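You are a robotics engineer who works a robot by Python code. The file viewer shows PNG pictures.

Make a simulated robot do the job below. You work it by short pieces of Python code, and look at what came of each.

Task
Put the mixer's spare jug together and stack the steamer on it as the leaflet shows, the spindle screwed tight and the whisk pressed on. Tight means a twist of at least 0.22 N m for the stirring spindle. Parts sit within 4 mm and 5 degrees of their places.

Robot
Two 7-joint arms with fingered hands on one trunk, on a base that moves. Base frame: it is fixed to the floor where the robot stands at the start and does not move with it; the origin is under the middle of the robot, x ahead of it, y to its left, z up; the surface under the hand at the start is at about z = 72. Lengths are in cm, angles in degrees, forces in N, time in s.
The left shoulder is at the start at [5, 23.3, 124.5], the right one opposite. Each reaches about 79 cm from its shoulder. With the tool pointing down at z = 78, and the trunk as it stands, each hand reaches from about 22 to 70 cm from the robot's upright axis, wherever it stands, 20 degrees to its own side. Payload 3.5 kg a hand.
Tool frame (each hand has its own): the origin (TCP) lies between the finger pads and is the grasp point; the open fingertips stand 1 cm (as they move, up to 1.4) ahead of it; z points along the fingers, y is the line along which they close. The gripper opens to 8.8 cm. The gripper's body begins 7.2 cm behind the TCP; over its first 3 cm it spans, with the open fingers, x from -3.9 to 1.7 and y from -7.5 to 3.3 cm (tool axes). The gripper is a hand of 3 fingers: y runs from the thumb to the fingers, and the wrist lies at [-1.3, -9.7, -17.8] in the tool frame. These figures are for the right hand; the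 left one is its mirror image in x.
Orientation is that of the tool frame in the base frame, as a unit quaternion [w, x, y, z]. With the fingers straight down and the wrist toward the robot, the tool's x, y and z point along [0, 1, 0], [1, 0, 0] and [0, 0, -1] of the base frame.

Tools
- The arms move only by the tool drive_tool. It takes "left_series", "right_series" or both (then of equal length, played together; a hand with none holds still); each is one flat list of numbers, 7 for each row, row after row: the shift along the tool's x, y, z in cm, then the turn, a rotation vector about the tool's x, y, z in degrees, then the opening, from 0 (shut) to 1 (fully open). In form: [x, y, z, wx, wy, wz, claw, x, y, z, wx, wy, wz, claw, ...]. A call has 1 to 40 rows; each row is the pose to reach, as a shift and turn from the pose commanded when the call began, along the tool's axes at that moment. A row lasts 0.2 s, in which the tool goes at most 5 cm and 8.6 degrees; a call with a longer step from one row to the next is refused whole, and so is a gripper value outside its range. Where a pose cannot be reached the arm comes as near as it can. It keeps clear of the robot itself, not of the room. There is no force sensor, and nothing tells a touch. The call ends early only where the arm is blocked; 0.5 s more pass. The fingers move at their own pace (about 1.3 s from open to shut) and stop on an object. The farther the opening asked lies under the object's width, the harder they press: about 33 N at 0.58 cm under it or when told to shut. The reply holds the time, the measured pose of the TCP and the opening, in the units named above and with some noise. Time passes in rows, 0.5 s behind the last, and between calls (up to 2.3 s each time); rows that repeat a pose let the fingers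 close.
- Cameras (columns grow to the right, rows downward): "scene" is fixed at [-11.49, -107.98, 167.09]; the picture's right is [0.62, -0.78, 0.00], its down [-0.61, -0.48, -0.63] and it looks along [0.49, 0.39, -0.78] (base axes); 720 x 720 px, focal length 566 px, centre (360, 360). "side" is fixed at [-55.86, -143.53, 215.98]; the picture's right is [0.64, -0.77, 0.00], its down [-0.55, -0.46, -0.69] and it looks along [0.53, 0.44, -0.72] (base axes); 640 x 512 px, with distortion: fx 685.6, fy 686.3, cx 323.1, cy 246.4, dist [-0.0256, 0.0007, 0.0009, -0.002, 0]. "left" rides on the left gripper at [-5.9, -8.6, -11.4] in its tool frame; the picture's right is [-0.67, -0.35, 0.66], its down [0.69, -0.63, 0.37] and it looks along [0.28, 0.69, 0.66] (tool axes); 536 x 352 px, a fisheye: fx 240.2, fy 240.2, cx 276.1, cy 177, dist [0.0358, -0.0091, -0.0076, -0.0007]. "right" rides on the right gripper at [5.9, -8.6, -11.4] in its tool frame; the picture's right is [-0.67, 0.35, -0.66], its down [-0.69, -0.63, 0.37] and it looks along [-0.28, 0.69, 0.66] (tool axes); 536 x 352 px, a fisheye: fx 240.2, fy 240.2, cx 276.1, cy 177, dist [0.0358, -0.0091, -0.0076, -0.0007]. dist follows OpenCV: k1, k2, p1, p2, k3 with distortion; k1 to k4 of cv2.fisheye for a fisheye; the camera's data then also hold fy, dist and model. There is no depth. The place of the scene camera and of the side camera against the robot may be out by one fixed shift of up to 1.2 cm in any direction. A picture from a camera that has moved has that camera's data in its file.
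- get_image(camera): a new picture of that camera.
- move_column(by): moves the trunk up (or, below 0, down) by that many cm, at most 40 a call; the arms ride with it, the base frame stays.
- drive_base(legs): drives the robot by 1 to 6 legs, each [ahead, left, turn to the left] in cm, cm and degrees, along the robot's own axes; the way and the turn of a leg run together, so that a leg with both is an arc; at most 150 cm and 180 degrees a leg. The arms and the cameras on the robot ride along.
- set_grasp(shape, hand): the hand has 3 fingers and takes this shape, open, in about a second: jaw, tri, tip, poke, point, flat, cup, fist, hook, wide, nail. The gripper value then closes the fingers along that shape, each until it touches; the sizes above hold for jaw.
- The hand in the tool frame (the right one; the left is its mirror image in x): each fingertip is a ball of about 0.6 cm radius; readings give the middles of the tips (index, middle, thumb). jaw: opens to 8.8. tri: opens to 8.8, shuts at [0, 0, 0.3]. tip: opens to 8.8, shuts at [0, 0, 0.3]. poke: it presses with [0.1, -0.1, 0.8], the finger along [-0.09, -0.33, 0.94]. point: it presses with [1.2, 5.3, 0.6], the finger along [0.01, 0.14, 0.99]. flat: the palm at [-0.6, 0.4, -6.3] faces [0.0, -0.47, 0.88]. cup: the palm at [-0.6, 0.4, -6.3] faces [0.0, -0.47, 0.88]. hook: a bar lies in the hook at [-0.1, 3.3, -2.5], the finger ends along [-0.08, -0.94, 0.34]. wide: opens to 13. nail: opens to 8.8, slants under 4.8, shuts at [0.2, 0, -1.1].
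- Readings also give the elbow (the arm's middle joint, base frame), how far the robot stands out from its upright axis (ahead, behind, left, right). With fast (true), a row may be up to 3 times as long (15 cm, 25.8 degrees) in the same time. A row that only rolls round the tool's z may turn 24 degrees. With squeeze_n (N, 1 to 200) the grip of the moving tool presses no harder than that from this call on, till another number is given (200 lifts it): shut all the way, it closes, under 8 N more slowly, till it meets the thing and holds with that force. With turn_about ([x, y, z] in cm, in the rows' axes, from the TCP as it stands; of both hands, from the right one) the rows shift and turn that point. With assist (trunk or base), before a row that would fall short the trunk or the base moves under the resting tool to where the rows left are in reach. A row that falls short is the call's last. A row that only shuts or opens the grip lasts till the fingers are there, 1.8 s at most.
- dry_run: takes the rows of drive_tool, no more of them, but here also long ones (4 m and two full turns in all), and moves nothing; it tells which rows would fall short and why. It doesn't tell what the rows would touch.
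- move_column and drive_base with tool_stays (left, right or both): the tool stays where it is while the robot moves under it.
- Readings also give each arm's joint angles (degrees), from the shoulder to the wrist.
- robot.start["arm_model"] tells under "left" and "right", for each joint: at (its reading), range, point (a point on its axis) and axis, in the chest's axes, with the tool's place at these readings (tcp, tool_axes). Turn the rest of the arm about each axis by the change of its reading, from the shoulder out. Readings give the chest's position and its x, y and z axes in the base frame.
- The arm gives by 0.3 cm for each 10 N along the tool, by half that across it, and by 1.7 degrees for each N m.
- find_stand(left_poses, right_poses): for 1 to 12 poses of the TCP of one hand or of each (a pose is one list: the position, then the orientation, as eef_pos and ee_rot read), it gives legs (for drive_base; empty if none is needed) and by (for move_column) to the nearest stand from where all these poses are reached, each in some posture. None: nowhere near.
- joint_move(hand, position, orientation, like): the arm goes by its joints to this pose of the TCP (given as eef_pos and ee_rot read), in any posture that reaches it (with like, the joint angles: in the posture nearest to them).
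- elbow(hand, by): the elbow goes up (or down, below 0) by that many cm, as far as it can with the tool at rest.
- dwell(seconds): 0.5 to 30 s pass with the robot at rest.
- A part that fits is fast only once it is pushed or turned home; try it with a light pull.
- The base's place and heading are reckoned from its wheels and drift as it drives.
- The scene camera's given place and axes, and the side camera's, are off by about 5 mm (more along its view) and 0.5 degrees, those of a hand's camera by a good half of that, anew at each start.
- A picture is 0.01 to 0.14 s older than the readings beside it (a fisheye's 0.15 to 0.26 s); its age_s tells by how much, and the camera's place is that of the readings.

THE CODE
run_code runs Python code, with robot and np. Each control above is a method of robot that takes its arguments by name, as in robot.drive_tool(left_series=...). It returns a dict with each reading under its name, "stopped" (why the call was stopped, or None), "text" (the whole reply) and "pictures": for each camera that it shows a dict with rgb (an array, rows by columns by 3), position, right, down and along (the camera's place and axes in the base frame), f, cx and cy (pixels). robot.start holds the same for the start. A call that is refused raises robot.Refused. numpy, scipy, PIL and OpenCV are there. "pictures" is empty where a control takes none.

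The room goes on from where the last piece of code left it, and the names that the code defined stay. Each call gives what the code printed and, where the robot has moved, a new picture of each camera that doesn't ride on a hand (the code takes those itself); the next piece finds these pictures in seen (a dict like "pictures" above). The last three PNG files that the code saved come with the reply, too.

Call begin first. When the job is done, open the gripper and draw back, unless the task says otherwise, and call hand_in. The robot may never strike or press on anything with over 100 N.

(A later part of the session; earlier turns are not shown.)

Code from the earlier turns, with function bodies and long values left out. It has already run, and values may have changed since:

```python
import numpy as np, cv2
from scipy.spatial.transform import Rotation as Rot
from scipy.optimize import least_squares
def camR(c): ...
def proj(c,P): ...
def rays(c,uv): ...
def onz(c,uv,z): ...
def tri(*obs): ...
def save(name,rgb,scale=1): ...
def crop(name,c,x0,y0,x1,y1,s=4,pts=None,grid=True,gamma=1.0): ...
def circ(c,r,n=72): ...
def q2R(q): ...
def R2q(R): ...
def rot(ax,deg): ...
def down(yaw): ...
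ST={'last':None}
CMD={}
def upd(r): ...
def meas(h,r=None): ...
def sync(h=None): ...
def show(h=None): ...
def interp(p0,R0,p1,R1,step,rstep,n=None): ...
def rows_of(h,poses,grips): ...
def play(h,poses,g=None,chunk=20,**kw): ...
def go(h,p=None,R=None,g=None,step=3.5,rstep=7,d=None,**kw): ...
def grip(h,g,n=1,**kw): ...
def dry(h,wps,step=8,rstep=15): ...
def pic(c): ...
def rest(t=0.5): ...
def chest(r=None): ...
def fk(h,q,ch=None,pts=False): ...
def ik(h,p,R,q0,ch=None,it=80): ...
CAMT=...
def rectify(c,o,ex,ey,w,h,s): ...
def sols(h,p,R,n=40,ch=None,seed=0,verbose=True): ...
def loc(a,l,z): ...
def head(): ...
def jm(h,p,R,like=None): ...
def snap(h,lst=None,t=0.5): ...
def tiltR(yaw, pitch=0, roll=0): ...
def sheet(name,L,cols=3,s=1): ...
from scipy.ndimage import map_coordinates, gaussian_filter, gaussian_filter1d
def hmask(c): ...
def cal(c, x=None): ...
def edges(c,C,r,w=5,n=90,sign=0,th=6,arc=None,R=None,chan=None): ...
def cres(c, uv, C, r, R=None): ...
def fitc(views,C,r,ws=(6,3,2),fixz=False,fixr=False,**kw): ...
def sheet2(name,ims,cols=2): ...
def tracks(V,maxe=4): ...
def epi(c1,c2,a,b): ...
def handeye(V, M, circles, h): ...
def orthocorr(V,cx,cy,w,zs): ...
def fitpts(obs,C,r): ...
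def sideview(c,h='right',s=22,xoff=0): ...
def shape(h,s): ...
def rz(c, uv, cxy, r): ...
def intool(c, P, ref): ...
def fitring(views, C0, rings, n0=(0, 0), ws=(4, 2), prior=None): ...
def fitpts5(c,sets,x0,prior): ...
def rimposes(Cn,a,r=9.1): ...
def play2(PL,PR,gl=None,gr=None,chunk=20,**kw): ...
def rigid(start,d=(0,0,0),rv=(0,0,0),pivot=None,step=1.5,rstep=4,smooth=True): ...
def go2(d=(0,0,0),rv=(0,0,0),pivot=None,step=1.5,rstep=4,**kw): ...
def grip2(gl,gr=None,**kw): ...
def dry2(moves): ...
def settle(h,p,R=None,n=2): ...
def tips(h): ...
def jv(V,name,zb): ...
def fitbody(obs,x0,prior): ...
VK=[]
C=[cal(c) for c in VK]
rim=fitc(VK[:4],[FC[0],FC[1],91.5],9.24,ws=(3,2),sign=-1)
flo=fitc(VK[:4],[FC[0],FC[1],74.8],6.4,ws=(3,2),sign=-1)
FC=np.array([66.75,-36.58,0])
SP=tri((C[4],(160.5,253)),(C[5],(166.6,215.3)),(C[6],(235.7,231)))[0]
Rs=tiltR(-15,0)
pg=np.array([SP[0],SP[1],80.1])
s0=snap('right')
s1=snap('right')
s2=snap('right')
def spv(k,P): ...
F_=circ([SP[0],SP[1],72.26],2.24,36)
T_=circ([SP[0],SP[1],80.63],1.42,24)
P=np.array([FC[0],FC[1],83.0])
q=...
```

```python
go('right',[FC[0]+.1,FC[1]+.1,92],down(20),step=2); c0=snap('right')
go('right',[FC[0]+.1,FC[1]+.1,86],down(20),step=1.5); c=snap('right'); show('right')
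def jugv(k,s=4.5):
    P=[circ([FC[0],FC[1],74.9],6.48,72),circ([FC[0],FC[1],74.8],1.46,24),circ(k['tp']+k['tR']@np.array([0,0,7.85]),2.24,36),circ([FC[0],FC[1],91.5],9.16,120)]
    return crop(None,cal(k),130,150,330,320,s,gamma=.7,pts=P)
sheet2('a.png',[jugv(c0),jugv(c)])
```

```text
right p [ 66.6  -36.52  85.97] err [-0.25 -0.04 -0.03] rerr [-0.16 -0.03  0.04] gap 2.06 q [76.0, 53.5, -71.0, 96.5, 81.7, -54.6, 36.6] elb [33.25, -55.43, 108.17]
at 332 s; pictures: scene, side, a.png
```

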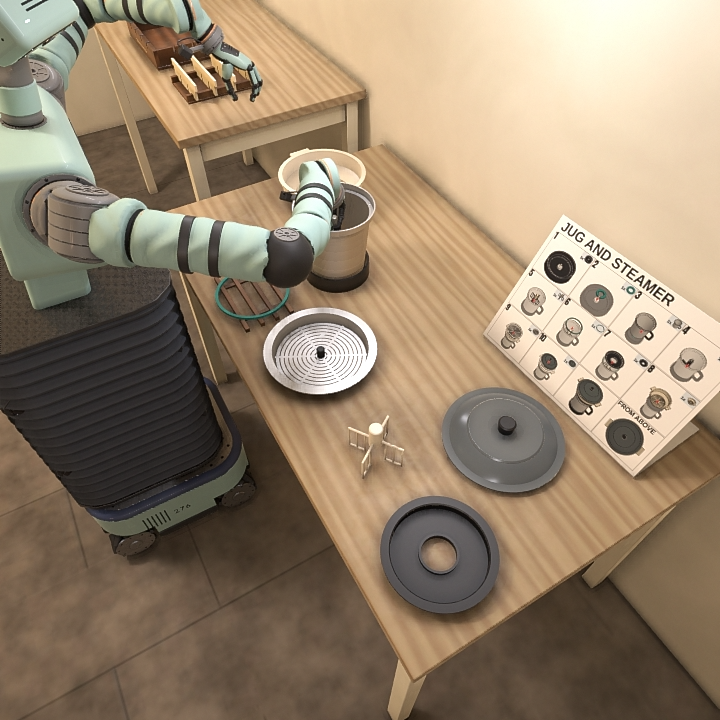

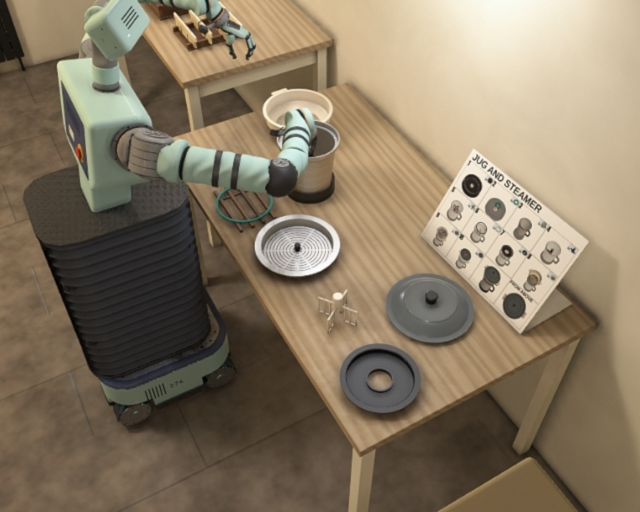

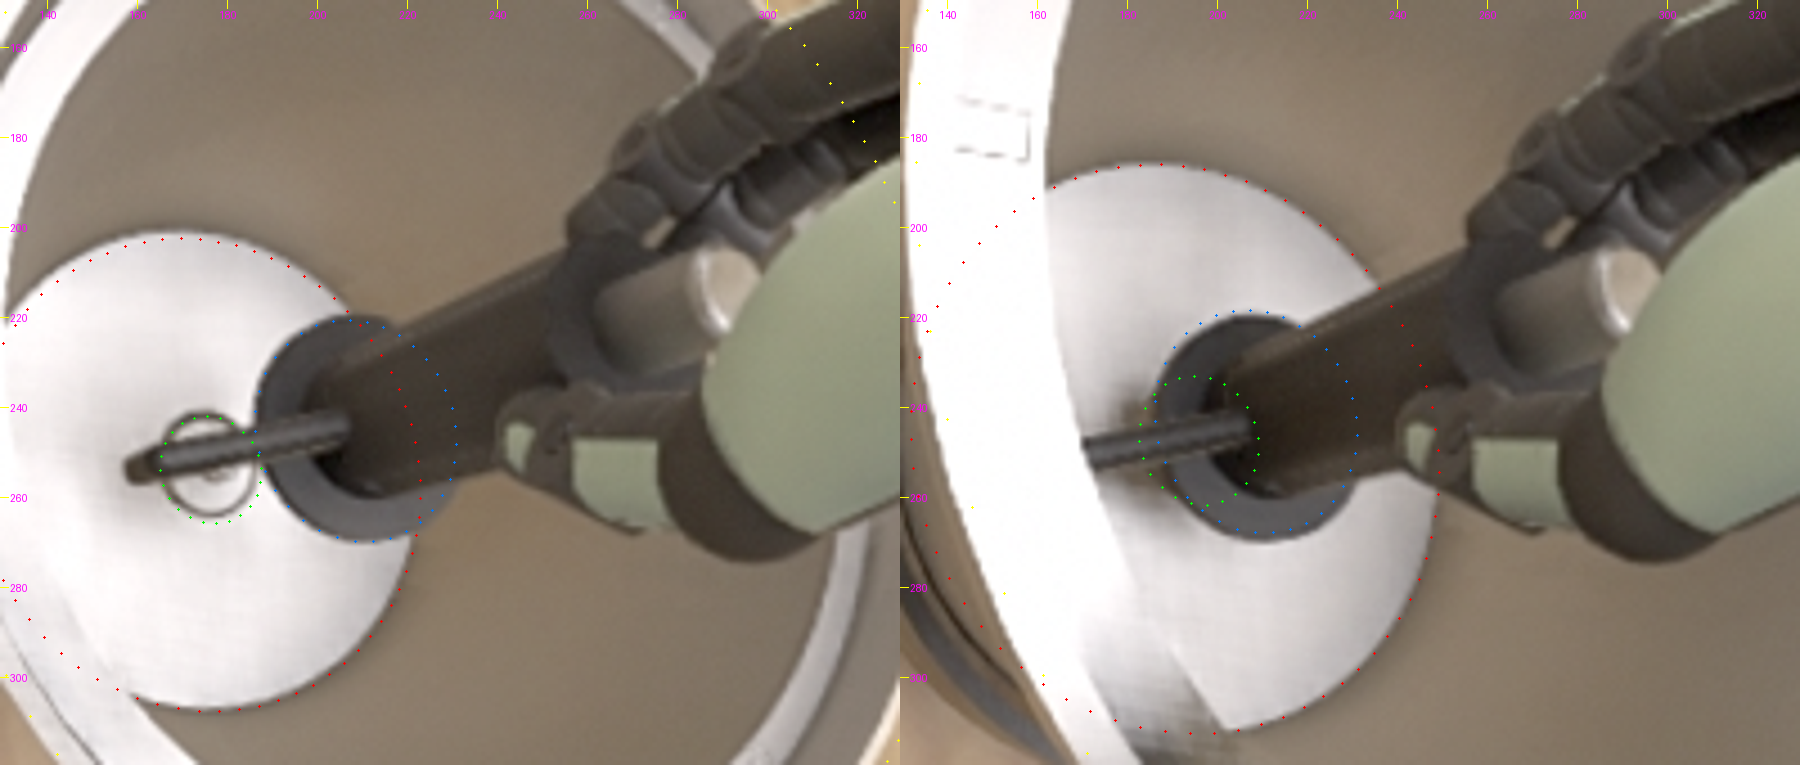

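```python
go('right',[FC[0]+.15,FC[1]+.05,85.3],down(65),step=1,rstep=6); show('right')
Rl=tiltR(-5,0); camp=FC+np.array([-3.5,4.5,111]); Pl=camp-Rl@CAMT['left'][0]; print(Pl)
dry('left',[(Pl+[0,6,3],Rl),(Pl,Rl)])
go('left',Pl+[0,6,3],Rl); go('left',Pl,Rl); show('left')
a=snap('left'); b=snap('right')
p,R=meas('right'); fl=p+R@np.array([0,0,7.9])
def lv(k,fl,s=7):
    u,v=proj(cal(k),[FC[0],FC[1],75])[0]
    return crop(None,cal(k),int(u)-55,int(v)-55,int(u)+55,int(v)+55,s,gamma=.7,pts=[circ([FC[0],FC[1],74.9],6.48,72),circ([FC[0],FC[1],74.8],1.46,24),circ(fl,2.24,36)])
sheet2('a.png',[lv(a,fl),lv(b,fl)]); save('b.png',a['rgb'],1.5)
```

```text
right p [ 66.88 -36.61  85.39] err [-0.02 -0.08  0.09] rerr [ 0.16  0.2  -0.29] gap 2.06 q [73.7, 44.7, -61.5, 73.6, 125.7, -72.9, -33.4] elb [35.45, -52.6, 105.75]
[ 72.33 -26.95  99.6 ]
4 rows: every row is in reach
left fingertips at the last pose, as now bent (base frame): [[74.2, -28.0, 99.2], [74.3, -26.5, 99.2], [70.4, -27.0, 99.2]]
left p [ 72.39 -27.19  99.49] err [ 0.06 -0.24 -0.11] rerr [ 0.   -0.    0.06] gap 2.59 q [107.2, 33.5, -81.8, 86.1, 97.5, -104.8, 127.8] elb [62.74, 3.73, 119.8]
at 339 s; pictures: scene, side, a.png, b.png
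```

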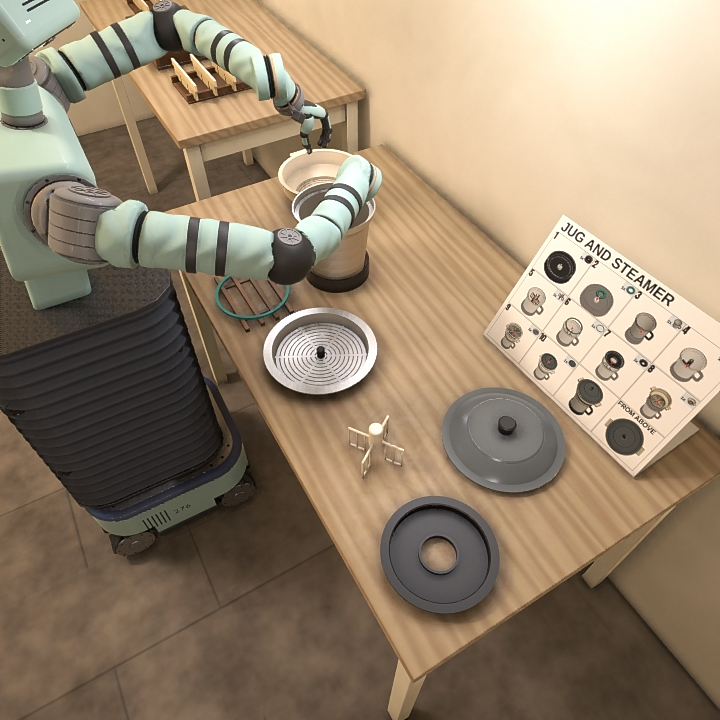

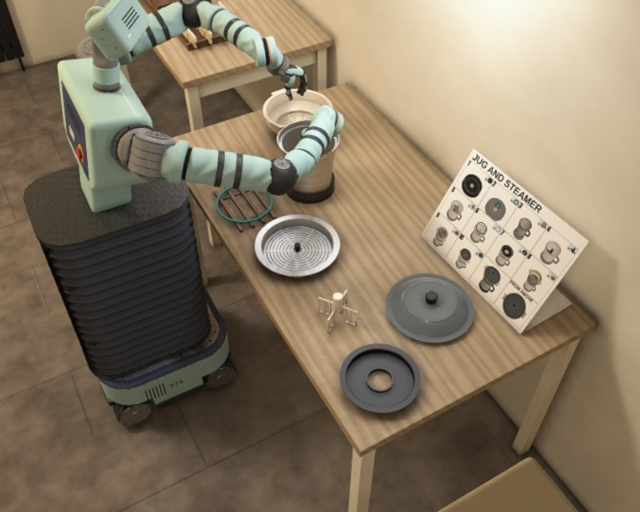

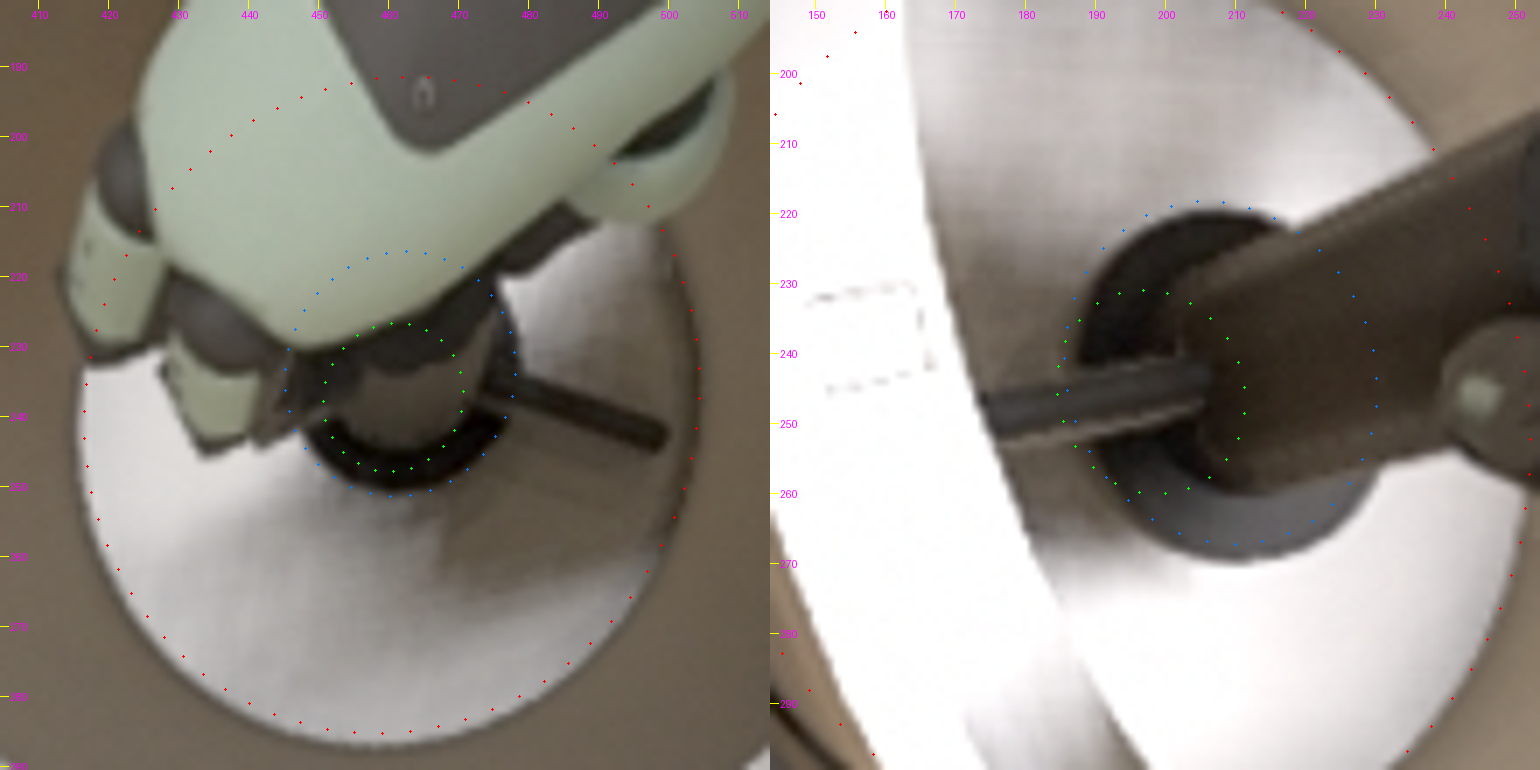

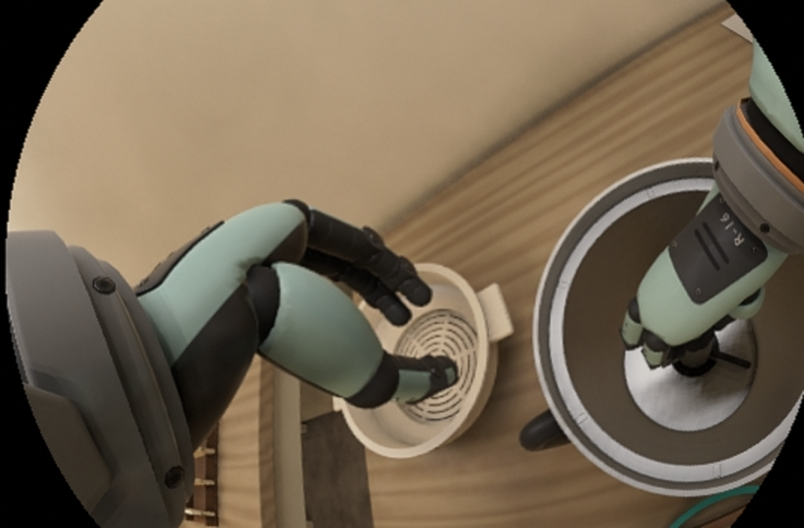

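```python
def fitarc(c,C0,r,arcs,sign,ws=(4,2.5,1.5),th=4,freer=False):
    c=cal(c); x=np.r_[C0[:2],r].astype(float); z=C0[2]
    for w in ws:
        E=np.concatenate([edges(c,[x[0],x[1],z],x[2],w,n=max(4,int((a[1]-a[0])/3)),sign=sign,arc=a,th=th) for a in arcs])
        f=lambda y:cres(c,E,[y[0],y[1],z],y[2] if freer else r)
        s=least_squares(f,x if freer else x[:2],loss='cauchy',f_scale=.4); x[:len(s.x)]=s.x
    return x,len(E),np.median(np.abs(s.fun))
def spoff(k,zf,verbose=True):
    az=np.degrees(np.arctan2(k['position'][1]-FC[1],k['position'][0]-FC[0])); p,R=meas('right'); fl=p+R@np.array([0,0,7.9])
    if k['h']=='left': fa=[(az-75,az+60)]; ga=[(az-40,az+60)]
    else: fa=[(az+60,az+160),(az-160,az-65)]; ga=[(az+25,az+125),(az-125,az-25)]
    f,n1,m1=fitarc(k,[FC[0],FC[1],74.9],6.48,fa,-1); g,n2,m2=fitarc(k,[fl[0],fl[1],zf],2.24,ga,1)
    if verbose: print(k['h'],'floor',f[:2],n1,round(m1,2),'flange',g[:2],n2,round(m2,2),'off',g[:2]-f[:2],'az',round(az))
    return g[:2]-f[:2]
zf=meas('right')[0][2]-8.25+.25
spoff(a,zf); spoff(b,zf)
# same fit on the spindle standing on the table, for the bias
k=s0; az=np.degrees(np.arctan2(k['position'][1]-SP[1],k['position'][0]-SP[0])); print(az,fitarc(k,[SP[0],SP[1],72.15],2.24,[(az+25,az+125),(az-125,az-25)],1,freer=True))
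for k in VK[4:]:
    az=np.degrees(np.arctan2(k['position'][1]-SP[1],k['position'][0]-SP[0])); print(az,fitarc(k,[SP[0],SP[1],72.15],2.24,[(az-110,az+110)],1,freer=True))
```

```text
left floor [ 66.63 -36.4 ] 45 0.07 flange [ 66.7  -36.75] 33 0.05 off [ 0.07 -0.35] az 128
right floor [ 66.66 -36.6 ] 32 0.07 flange [ 66.81 -36.82] 56 0.32 off [ 0.15 -0.22] az -149
131.2476385745841 (array([ 65.71, -61.33,   2.34]), 54, np.float64(0.17146025380548918))
136.58159447482277 (array([ 65.81, -61.38,   2.32]), 69, np.float64(0.12026518219605686))
153.67816777229814 (array([ 65.8 , -61.23,   2.32]), 69, np.float64(0.1115012540729504))
130.5712654132084 (array([ 65.96, -61.37,   2.34]), 69, np.float64(0.10481824652112837))
at 339 s; pictures: none, as the robot has not moved
```

```python
go('right',d=[-.1,.3,-.6],step=.3); a=snap('left'); b=snap('right'); show('right')
zf=meas('right')[0][2]-8.0; o1=spoff(a,zf); o2=spoff(b,zf)
o=(o1+o2)/2
if np.linalg.norm(o)>.06:
    go('right',d=[-o[0],-o[1],0]); a=snap('left'); b=snap('right'); o1=spoff(a,zf); o2=spoff(b,zf)
ims=[]
for i in range(5):
    go('right',d=[0,0,-.2]); b=snap('right'); p=meas('right')[0]; print(p,p-CMD['right'][0],ST['last']['right_fingertips']); ims.append(crop(None,cal(b),170,190,310,290,4,gamma=.7))
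a=snap('left'); spoff(a,meas('right')[0][2]-8.0)
sheet2('a.png',ims,3)
```

```text
right p [ 66.61 -36.41  84.6 ] err [-0.19 -0.18 -0.1 ] rerr [ 0.02  0.11 -0.54] gap 2.06 q [73.1, 44.3, -61.7, 74.1, 124.6, -71.9, -33.2] elb [35.62, -52.21, 105.13]
left floor [ 66.64 -36.39] 45 0.08 flange [ 66.6  -36.36] 33 0.1 off [-0.04  0.03] az 128
right floor [ 66.72 -36.51] 30 0.07 flange [ 66.71 -36.46] 54 0.46 off [-0.02  0.05] az -152
[ 66.55 -36.28  84.54] [-0.25 -0.05  0.04] [[0.75, 1.52, 0.25], [-0.81, 1.68, 0.33], [0.02, -1.86, 0.16]]
[ 66.57 -36.3   84.33] [-0.23 -0.07  0.03] [[0.75, 1.52, 0.25], [-0.81, 1.68, 0.33], [0.02, -1.86, 0.16]]
[ 66.71 -36.36  84.07] [-0.09 -0.13 -0.03] [[0.75, 1.52, 0.25], [-0.81, 1.68, 0.33], [0.02, -1.86, 0.16]]
[ 66.7  -36.41  83.84] [-0.1  -0.18 -0.06] [[0.75, 1.52, 0.25], [-0.81, 1.68, 0.33], [0.02, -1.86, 0.16]]
[ 66.69 -36.29  83.73] [-0.11 -0.06  0.03] [[0.75, 1.52, 0.25], [-0.81, 1.68, 0.33], [0.02, -1.86, 0.16]]
left floor [ 66.63 -36.38] 45 0.09 flange [ 66.69 -36.47] 33 0.17 off [ 0.06 -0.09] az 128
at 347 s; pictures: scene, side, a.png
```

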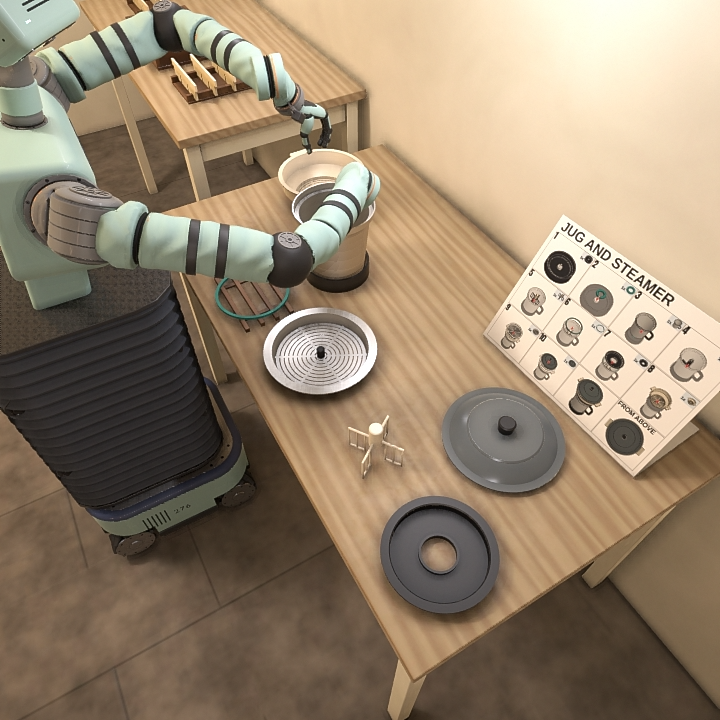

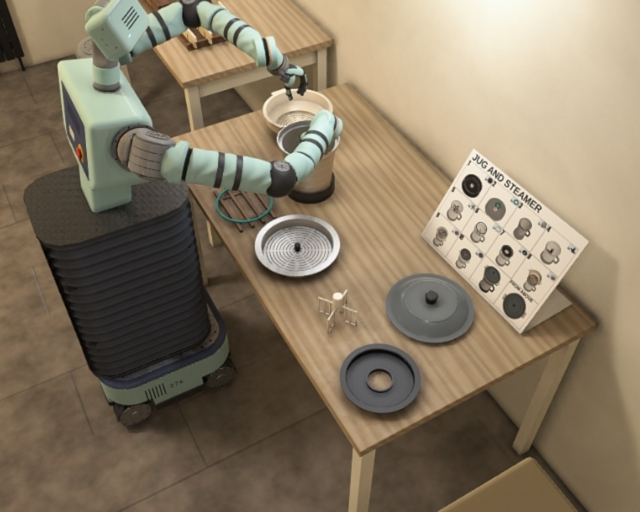

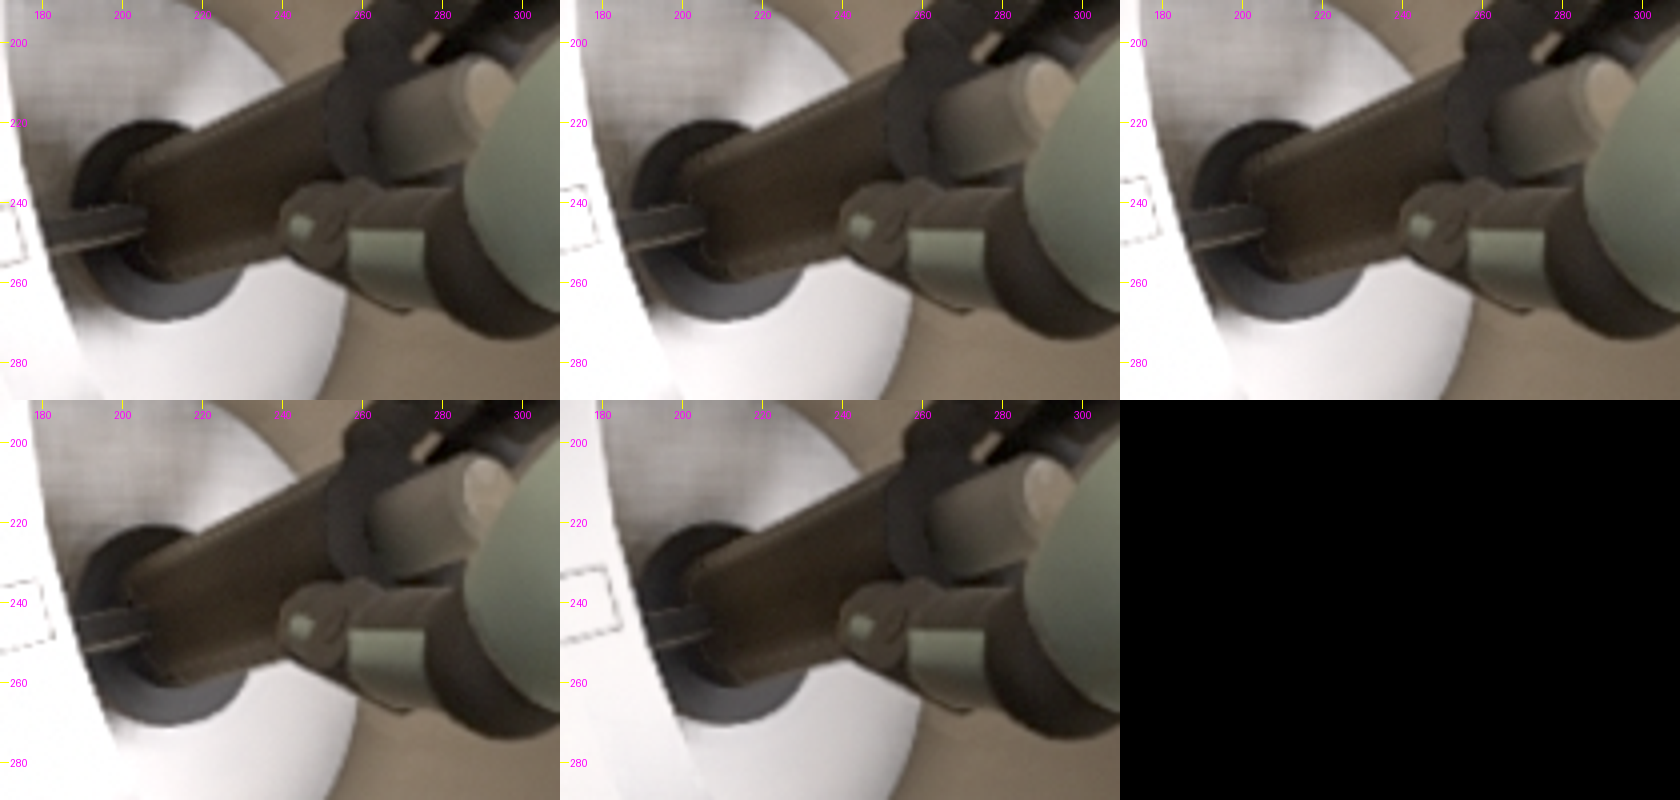

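```python
ims=[]
def ledge(k):
    # hand height gauge: rim/ledge inner circle as seen by the right camera
    g=gaussian_filter(k['rgb'].astype(float).mean(2),.6); row=g[204:209,150:215].mean(0); d=np.gradient(row); i=np.argmin(d); return round(150+i+(d[i-1]-d[i+1])/(2*(d[i-1]-2*d[i]+d[i+1])),2)
for i in range(2):
    go('right',d=[0,0,-.15]); b=snap('right'); p=meas('right')[0]; print(p,p-CMD['right'][0],b['position'][2],ledge(b),ST['last']['right_fingertips']); ims.append(crop(None,cal(b),170,190,310,290,5,gamma=.7))
a=snap('left'); spoff(a,meas('right')[0][2]-8.0); p,R=meas('right')
ims.append(lv(a,p+R@np.array([0,0,7.9]),4.5))
sheet2('a.png',ims,3)
```

```text
[ 66.85 -36.36  83.55] [ 0.05 -0.13  0.  ] 94.89 182.7 [[0.75, 1.52, 0.25], [-0.62, 1.71, 0.43], [0.02, -1.86, 0.16]]
[ 66.8  -36.37  83.39] [-0.   -0.14 -0.01] 94.86 184.74 [[0.75, 1.52, 0.25], [-0.62, 1.71, 0.43], [0.02, -1.86, 0.16]]
left floor [ 66.74 -36.21] 45 0.09 flange [ 66.77 -36.34] 33 0.11 off [ 0.03 -0.13] az 126
at 349 s; pictures: scene, side
```

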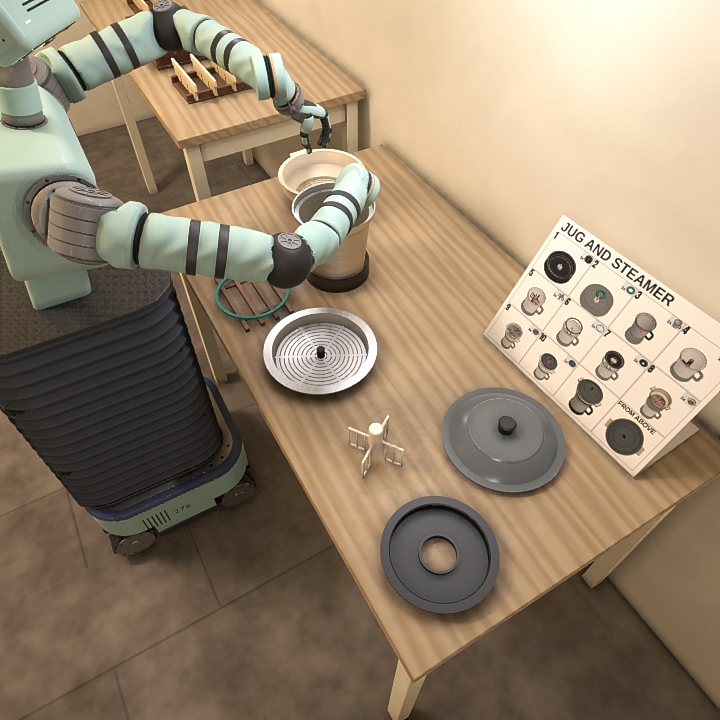

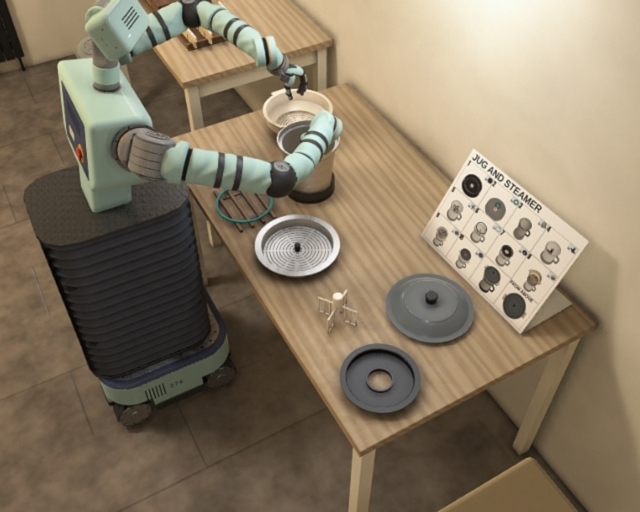

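View /workdir/runs/start0/a.png

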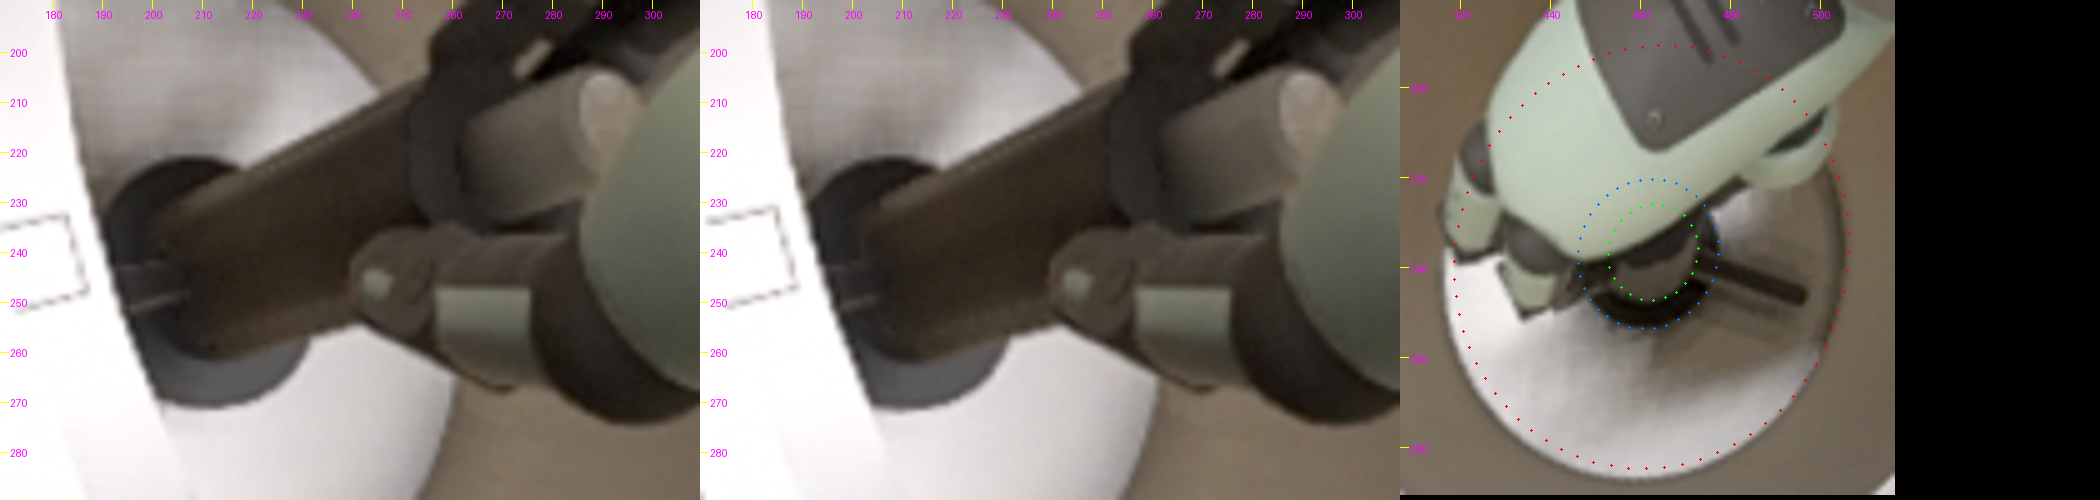

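```python
ims=[]
def pegx(k):
    g=k['rgb'].astype(np.float32).mean(2); t=s2['rgb'].astype(np.float32).mean(2)
    return None
for i in range(3):
    go('right',d=[0,0,-.15]); b=snap('right'); p=meas('right')[0]; print(p,p-CMD['right'][0],b['position'][2],ledge(b),ST['last']['right_fingertips']); ims.append(crop(None,cal(b),170,190,310,290,4.5,gamma=.7))
sheet2('a.png',ims,3)
```

```text
[ 66.76 -36.52  83.34] [-0.04 -0.29  0.09] 94.73 189.05 [[0.75, 1.52, 0.25], [-0.75, 1.59, 0.34], [0.02, -1.86, 0.16]]
[ 66.75 -36.49  83.32] [-0.05 -0.26  0.22] 94.7 189.96 [[0.75, 1.52, 0.25], [-0.75, 1.59, 0.34], [-0.02, -1.81, 0.16]]
[ 66.76 -36.49  83.29] [-0.04 -0.26  0.34] 94.64 189.88 [[0.75, 1.52, 0.25], [-0.75, 1.59, 0.34], [-0.02, -1.81, 0.16]]
at 352 s; pictures: scene, side, a.png
```

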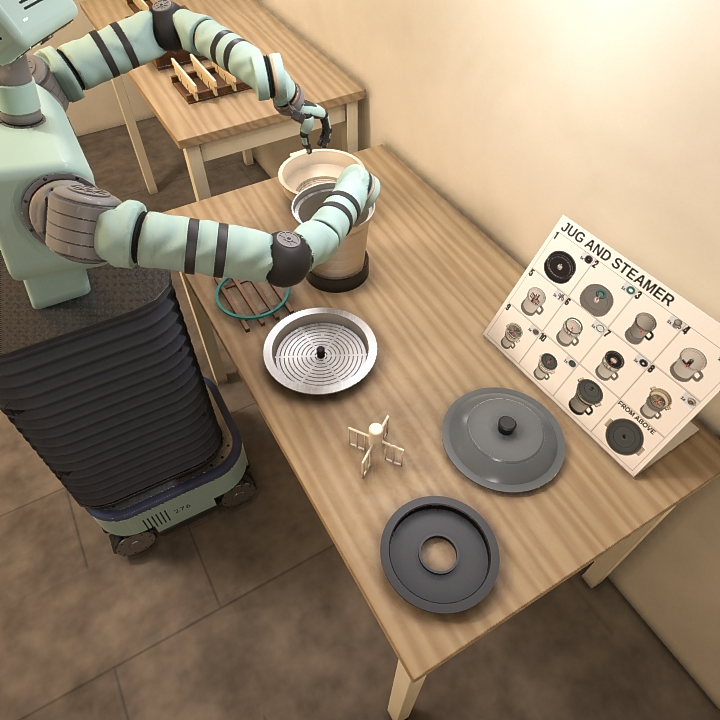

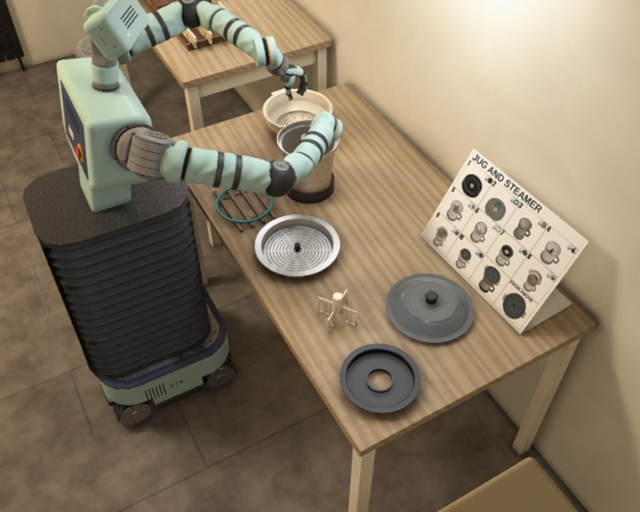

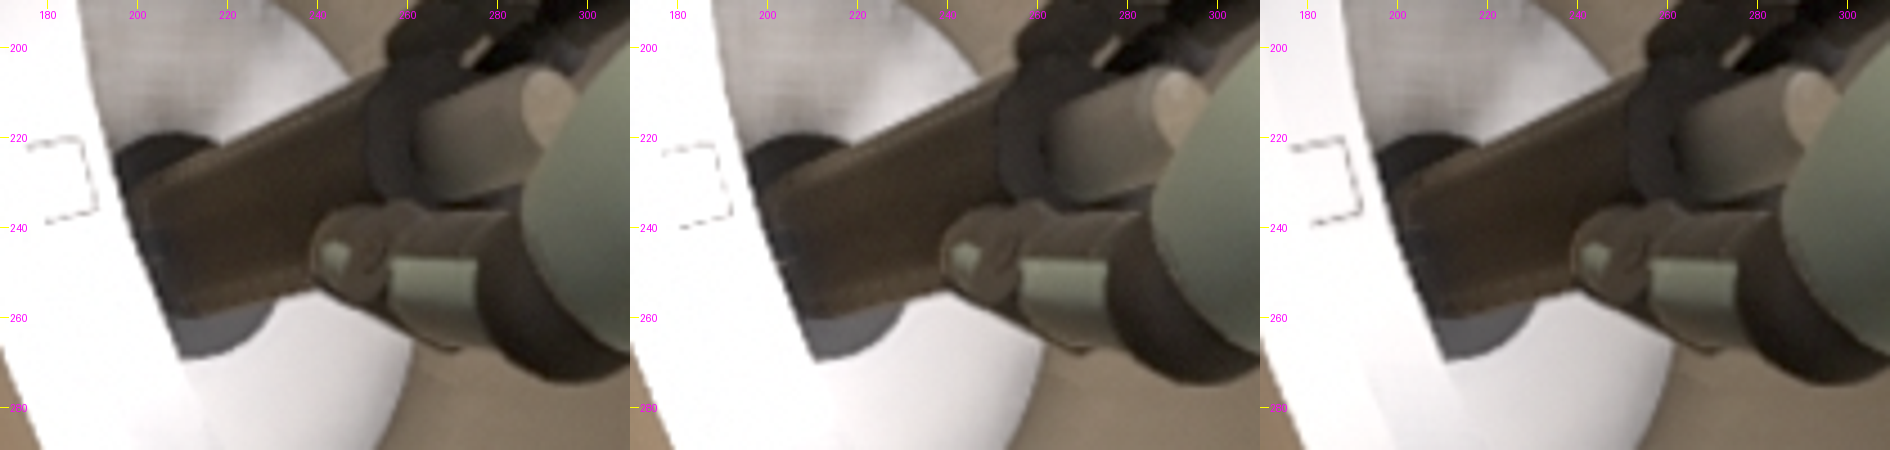

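```python
go('right',d=[0,-.1,.12])
go('left',d=[0,10,4]); 
Rl=tiltR(-75,0,0); go('left',FC+np.array([7,27,101]),Rl); a0=snap('left'); show()
def yawof(R): return np.degrees(np.arctan2(R[1,1],R[0,1]))
def turn(dy,dz=0,rstep=5,**kw):
    p,R=CMD['right']; return go('right',p+np.array([0,0,dz]),rot('z',dy)@R,rstep=rstep,**kw)
def state(tag=''):
    p,R=meas('right'); cp,cR=CMD['right']; print(tag,'yaw',round(yawof(cR),1),'p',p,'err',p-cp,'rerr',np.degrees(Rot.from_matrix(R@cR.T).as_rotvec()),np.array(ST['last']['right_fingertips']).ravel())
ims=[crop(None,cal(a0),250,20,480,220,2.5,grid=False)]; ims2=[]
state()
for i in range(3):
    turn(-15,-.01); b=snap('right'); state(); a=pic('left'); a['h']='left'; ims.append(crop(None,cal(a),250,20,480,220,2.5,grid=False)); ims2.append(crop(None,cal(b),130,150,330,320,3,gamma=.7))
sheet2('a.png',ims,2); sheet2('b.png',ims2,3)
```

```text
left p [ 73.88  -9.68 101.04] err [ 0.13 -0.1   0.04] rerr [-0.08 -0.24  0.17] gap 2.59 q [79.7, 72.4, -56.3, 105.7, 114.4, -69.8, 18.3] elb [61.25, 26.46, 115.53]
right p [ 66.78 -36.44  83.21] err [-0.02 -0.11  0.14] rerr [ 0.14  0.09 -0.54] gap 2.03 q [72.0, 43.0, -62.6, 71.8, 124.3, -70.6, -35.8] elb [35.89, -51.53, 105.16]
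 yaw 65.0 p [ 66.78 -36.44  83.21] err [-0.02 -0.11  0.14] rerr [ 0.14  0.09 -0.54] [ 0.75  1.52  0.25 -0.75  1.59  0.34 -0.02 -1.81  0.16]
 yaw 50.0 p [ 66.8  -36.45  83.2 ] err [-0.   -0.12  0.14] rerr [ 0.22 -0.08  0.01] [ 0.75  1.52  0.25 -0.75  1.59  0.34  0.11 -1.88  0.26]
 yaw 35.0 p [ 66.76 -36.41  83.19] err [-0.04 -0.08  0.14] rerr [ 0.2  -0.11 -0.18] [ 0.75  1.52  0.25 -0.75  1.59  0.34  0.15 -1.8   0.22]
 yaw 20.0 p [ 66.81 -36.21  83.16] err [0.01 0.12 0.12] rerr [ 0.09 -0.07 -0.21] [ 0.75  1.52  0.25 -0.75  1.59  0.34  0.15 -1.8   0.22]
at 361 s; pictures: scene, side, a.png, b.png
```

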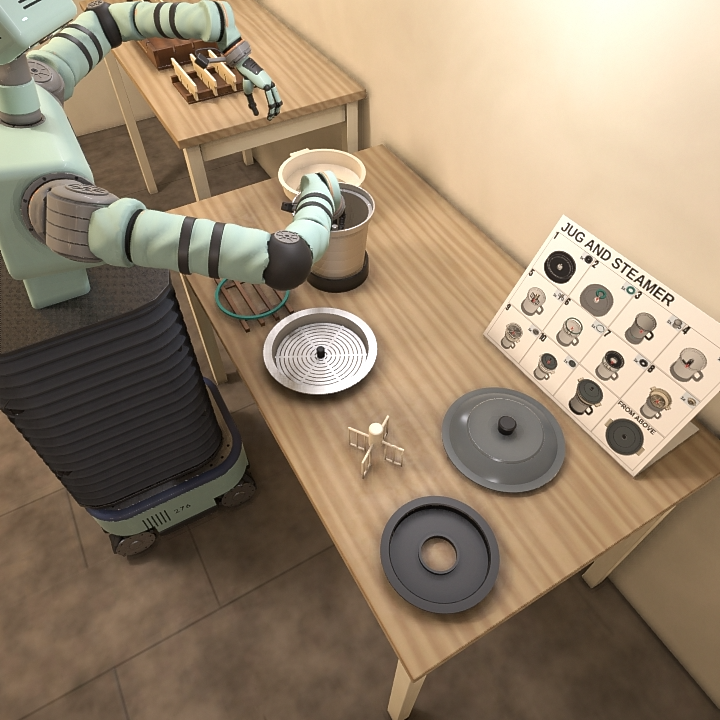

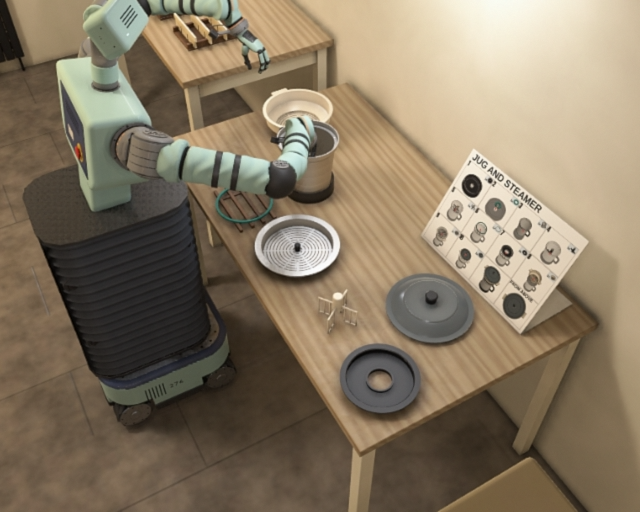

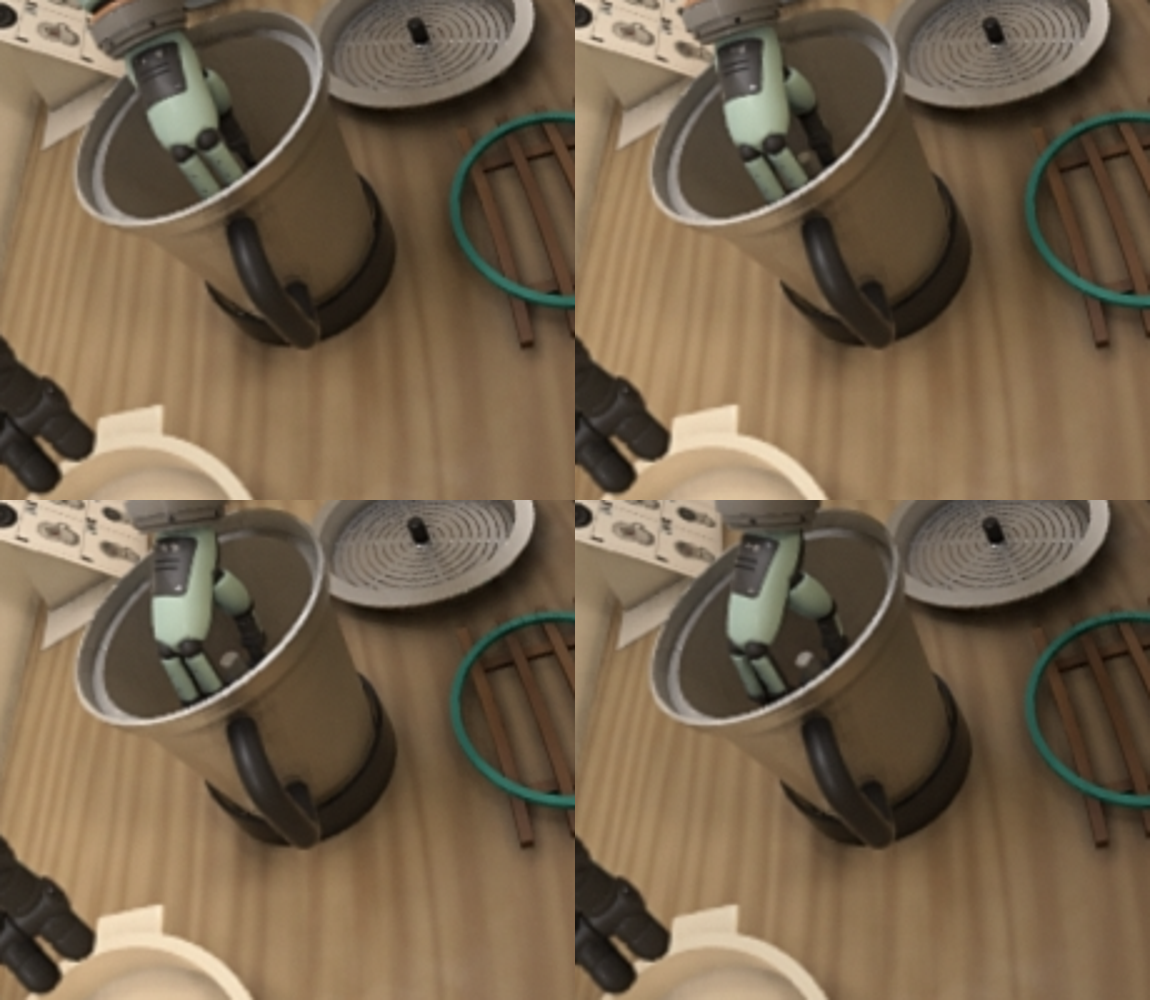

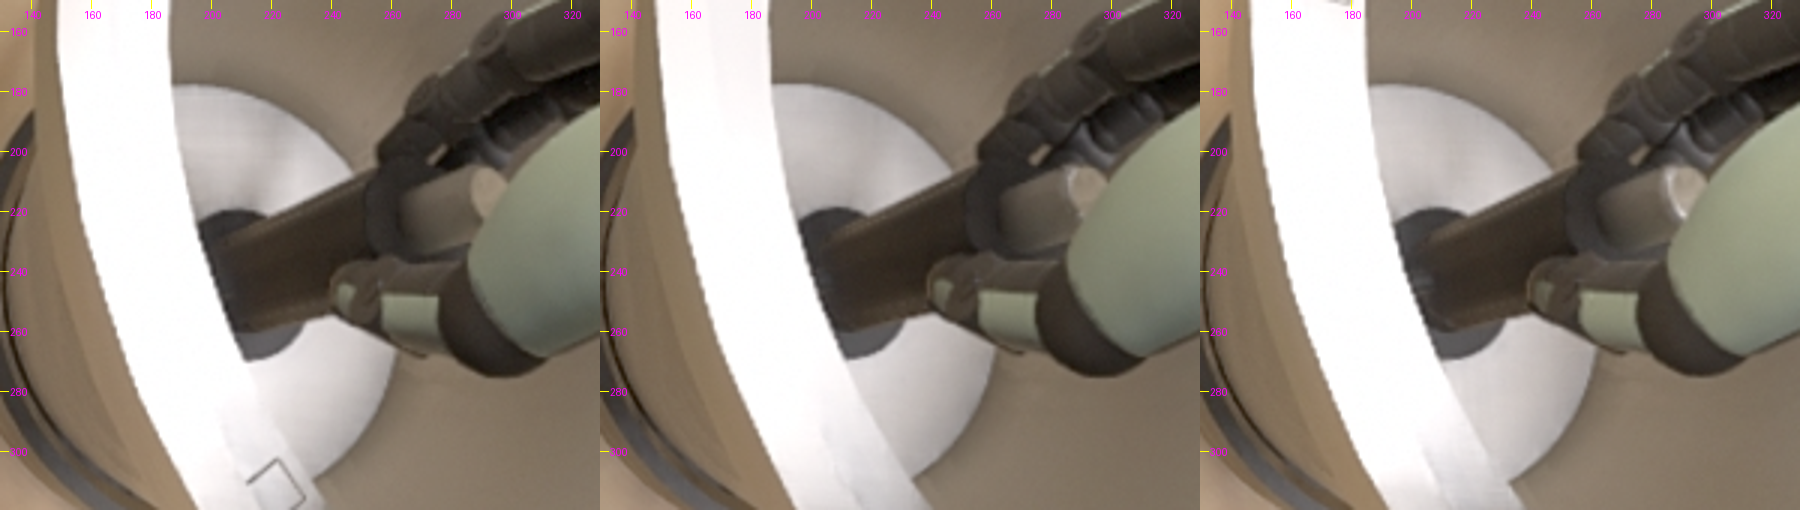

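```python
def gray(k): return cv2.cvtColor(k['rgb'],cv2.COLOR_RGB2GRAY).astype(np.float32)
def shift(k0,k1,box,m=12):
    x0,y0,x1,y1=box; t=gray(k0)[y0:y1,x0:x1]; s=gray(k1)[y0-m:y1+m,x0-m:x1+m]; r=cv2.matchTemplate(s,t,cv2.TM_CCOEFF_NORMED); j,i=np.unravel_index(r.argmax(),r.shape)
    def sub(a,b,c): return (a-c)/(2*(a-2*b+c))
    di=sub(*r[j,i-1:i+2]) if 0<i<2*m else 0; dj=sub(*r[j-1:j+2,i]) if 0<j<2*m else 0
    return np.array([i+di-m,j+dj-m])
HB=(336,108,368,150)
def stroke(y_end,step=15,dz=-.01,lim=2.0):
    while yawof(CMD['right'][1])>y_end+.5:
        turn(-min(step,yawof(CMD['right'][1])-y_end),dz); rest(); state(); a=pic('left'); s=shift(a0,a,HB)-shift(a0,a,(440,70,480,150)); print('    handle shift',s)
        p,R=meas('right'); lag=np.degrees(Rot.from_matrix(R@CMD['right'][1].T).as_rotvec())[2]
        if np.linalg.norm(s)>lim or lag>.45: print('stop'); break
stroke(-60)
b=snap('right'); a=snap('left'); sheet2('a.png',[crop(None,cal(b),130,150,330,320,3.5,gamma=.7),crop(None,cal(a),250,0,480,200,3,grid=False)])
```

```text
yaw 5.0 p [ 66.81 -36.18  83.16] err [0.01 0.15 0.13] rerr [-0.06 -0.41 -0.22] [ 0.75  1.52  0.25 -0.62  1.66  0.29 -0.04 -1.75  0.21]
    handle shift [ 0.23 -0.31]
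 yaw -10.0 p [ 66.78 -36.19  83.15] err [-0.02  0.14  0.13] rerr [-0.09 -0.07 -0.14] [ 0.67  1.6   0.37 -0.62  1.66  0.29 -0.04 -1.75  0.21]
    handle shift [-0.14 -0.49]
 yaw -25.0 p [ 66.8  -36.22  83.13] err [-0.    0.11  0.12] rerr [ 0.03 -0.25  0.09] [ 0.79  1.63  0.28 -0.62  1.66  0.29  0.09 -1.72  0.2 ]
    handle shift [-0.2  -0.41]
 yaw -40.0 p [ 66.83 -36.22  83.11] err [0.03 0.11 0.11] rerr [-0.46 -0.09 -0.1 ] [ 0.79  1.63  0.28 -0.62  1.66  0.29  0.09 -1.72  0.2 ]
    handle shift [-0.14 -0.46]
 yaw -55.0 p [ 66.73 -36.38  83.22] err [-0.07 -0.05  0.23] rerr [-0.   0.  -0.2] [ 0.79  1.63  0.28 -0.62  1.66  0.29  0.09 -1.72  0.2 ]
    handle shift [ 0.01 -0.6 ]
 yaw -60.0 p [ 66.75 -36.37  83.22] err [-0.05 -0.04  0.24] rerr [-0.33 -0.09  0.13] [ 0.79  1.63  0.28 -0.62  1.66  0.29  0.09 -1.72  0.2 ]
    handle shift [-0.   -0.58]
at 370 s; pictures: scene, side, a.png
```

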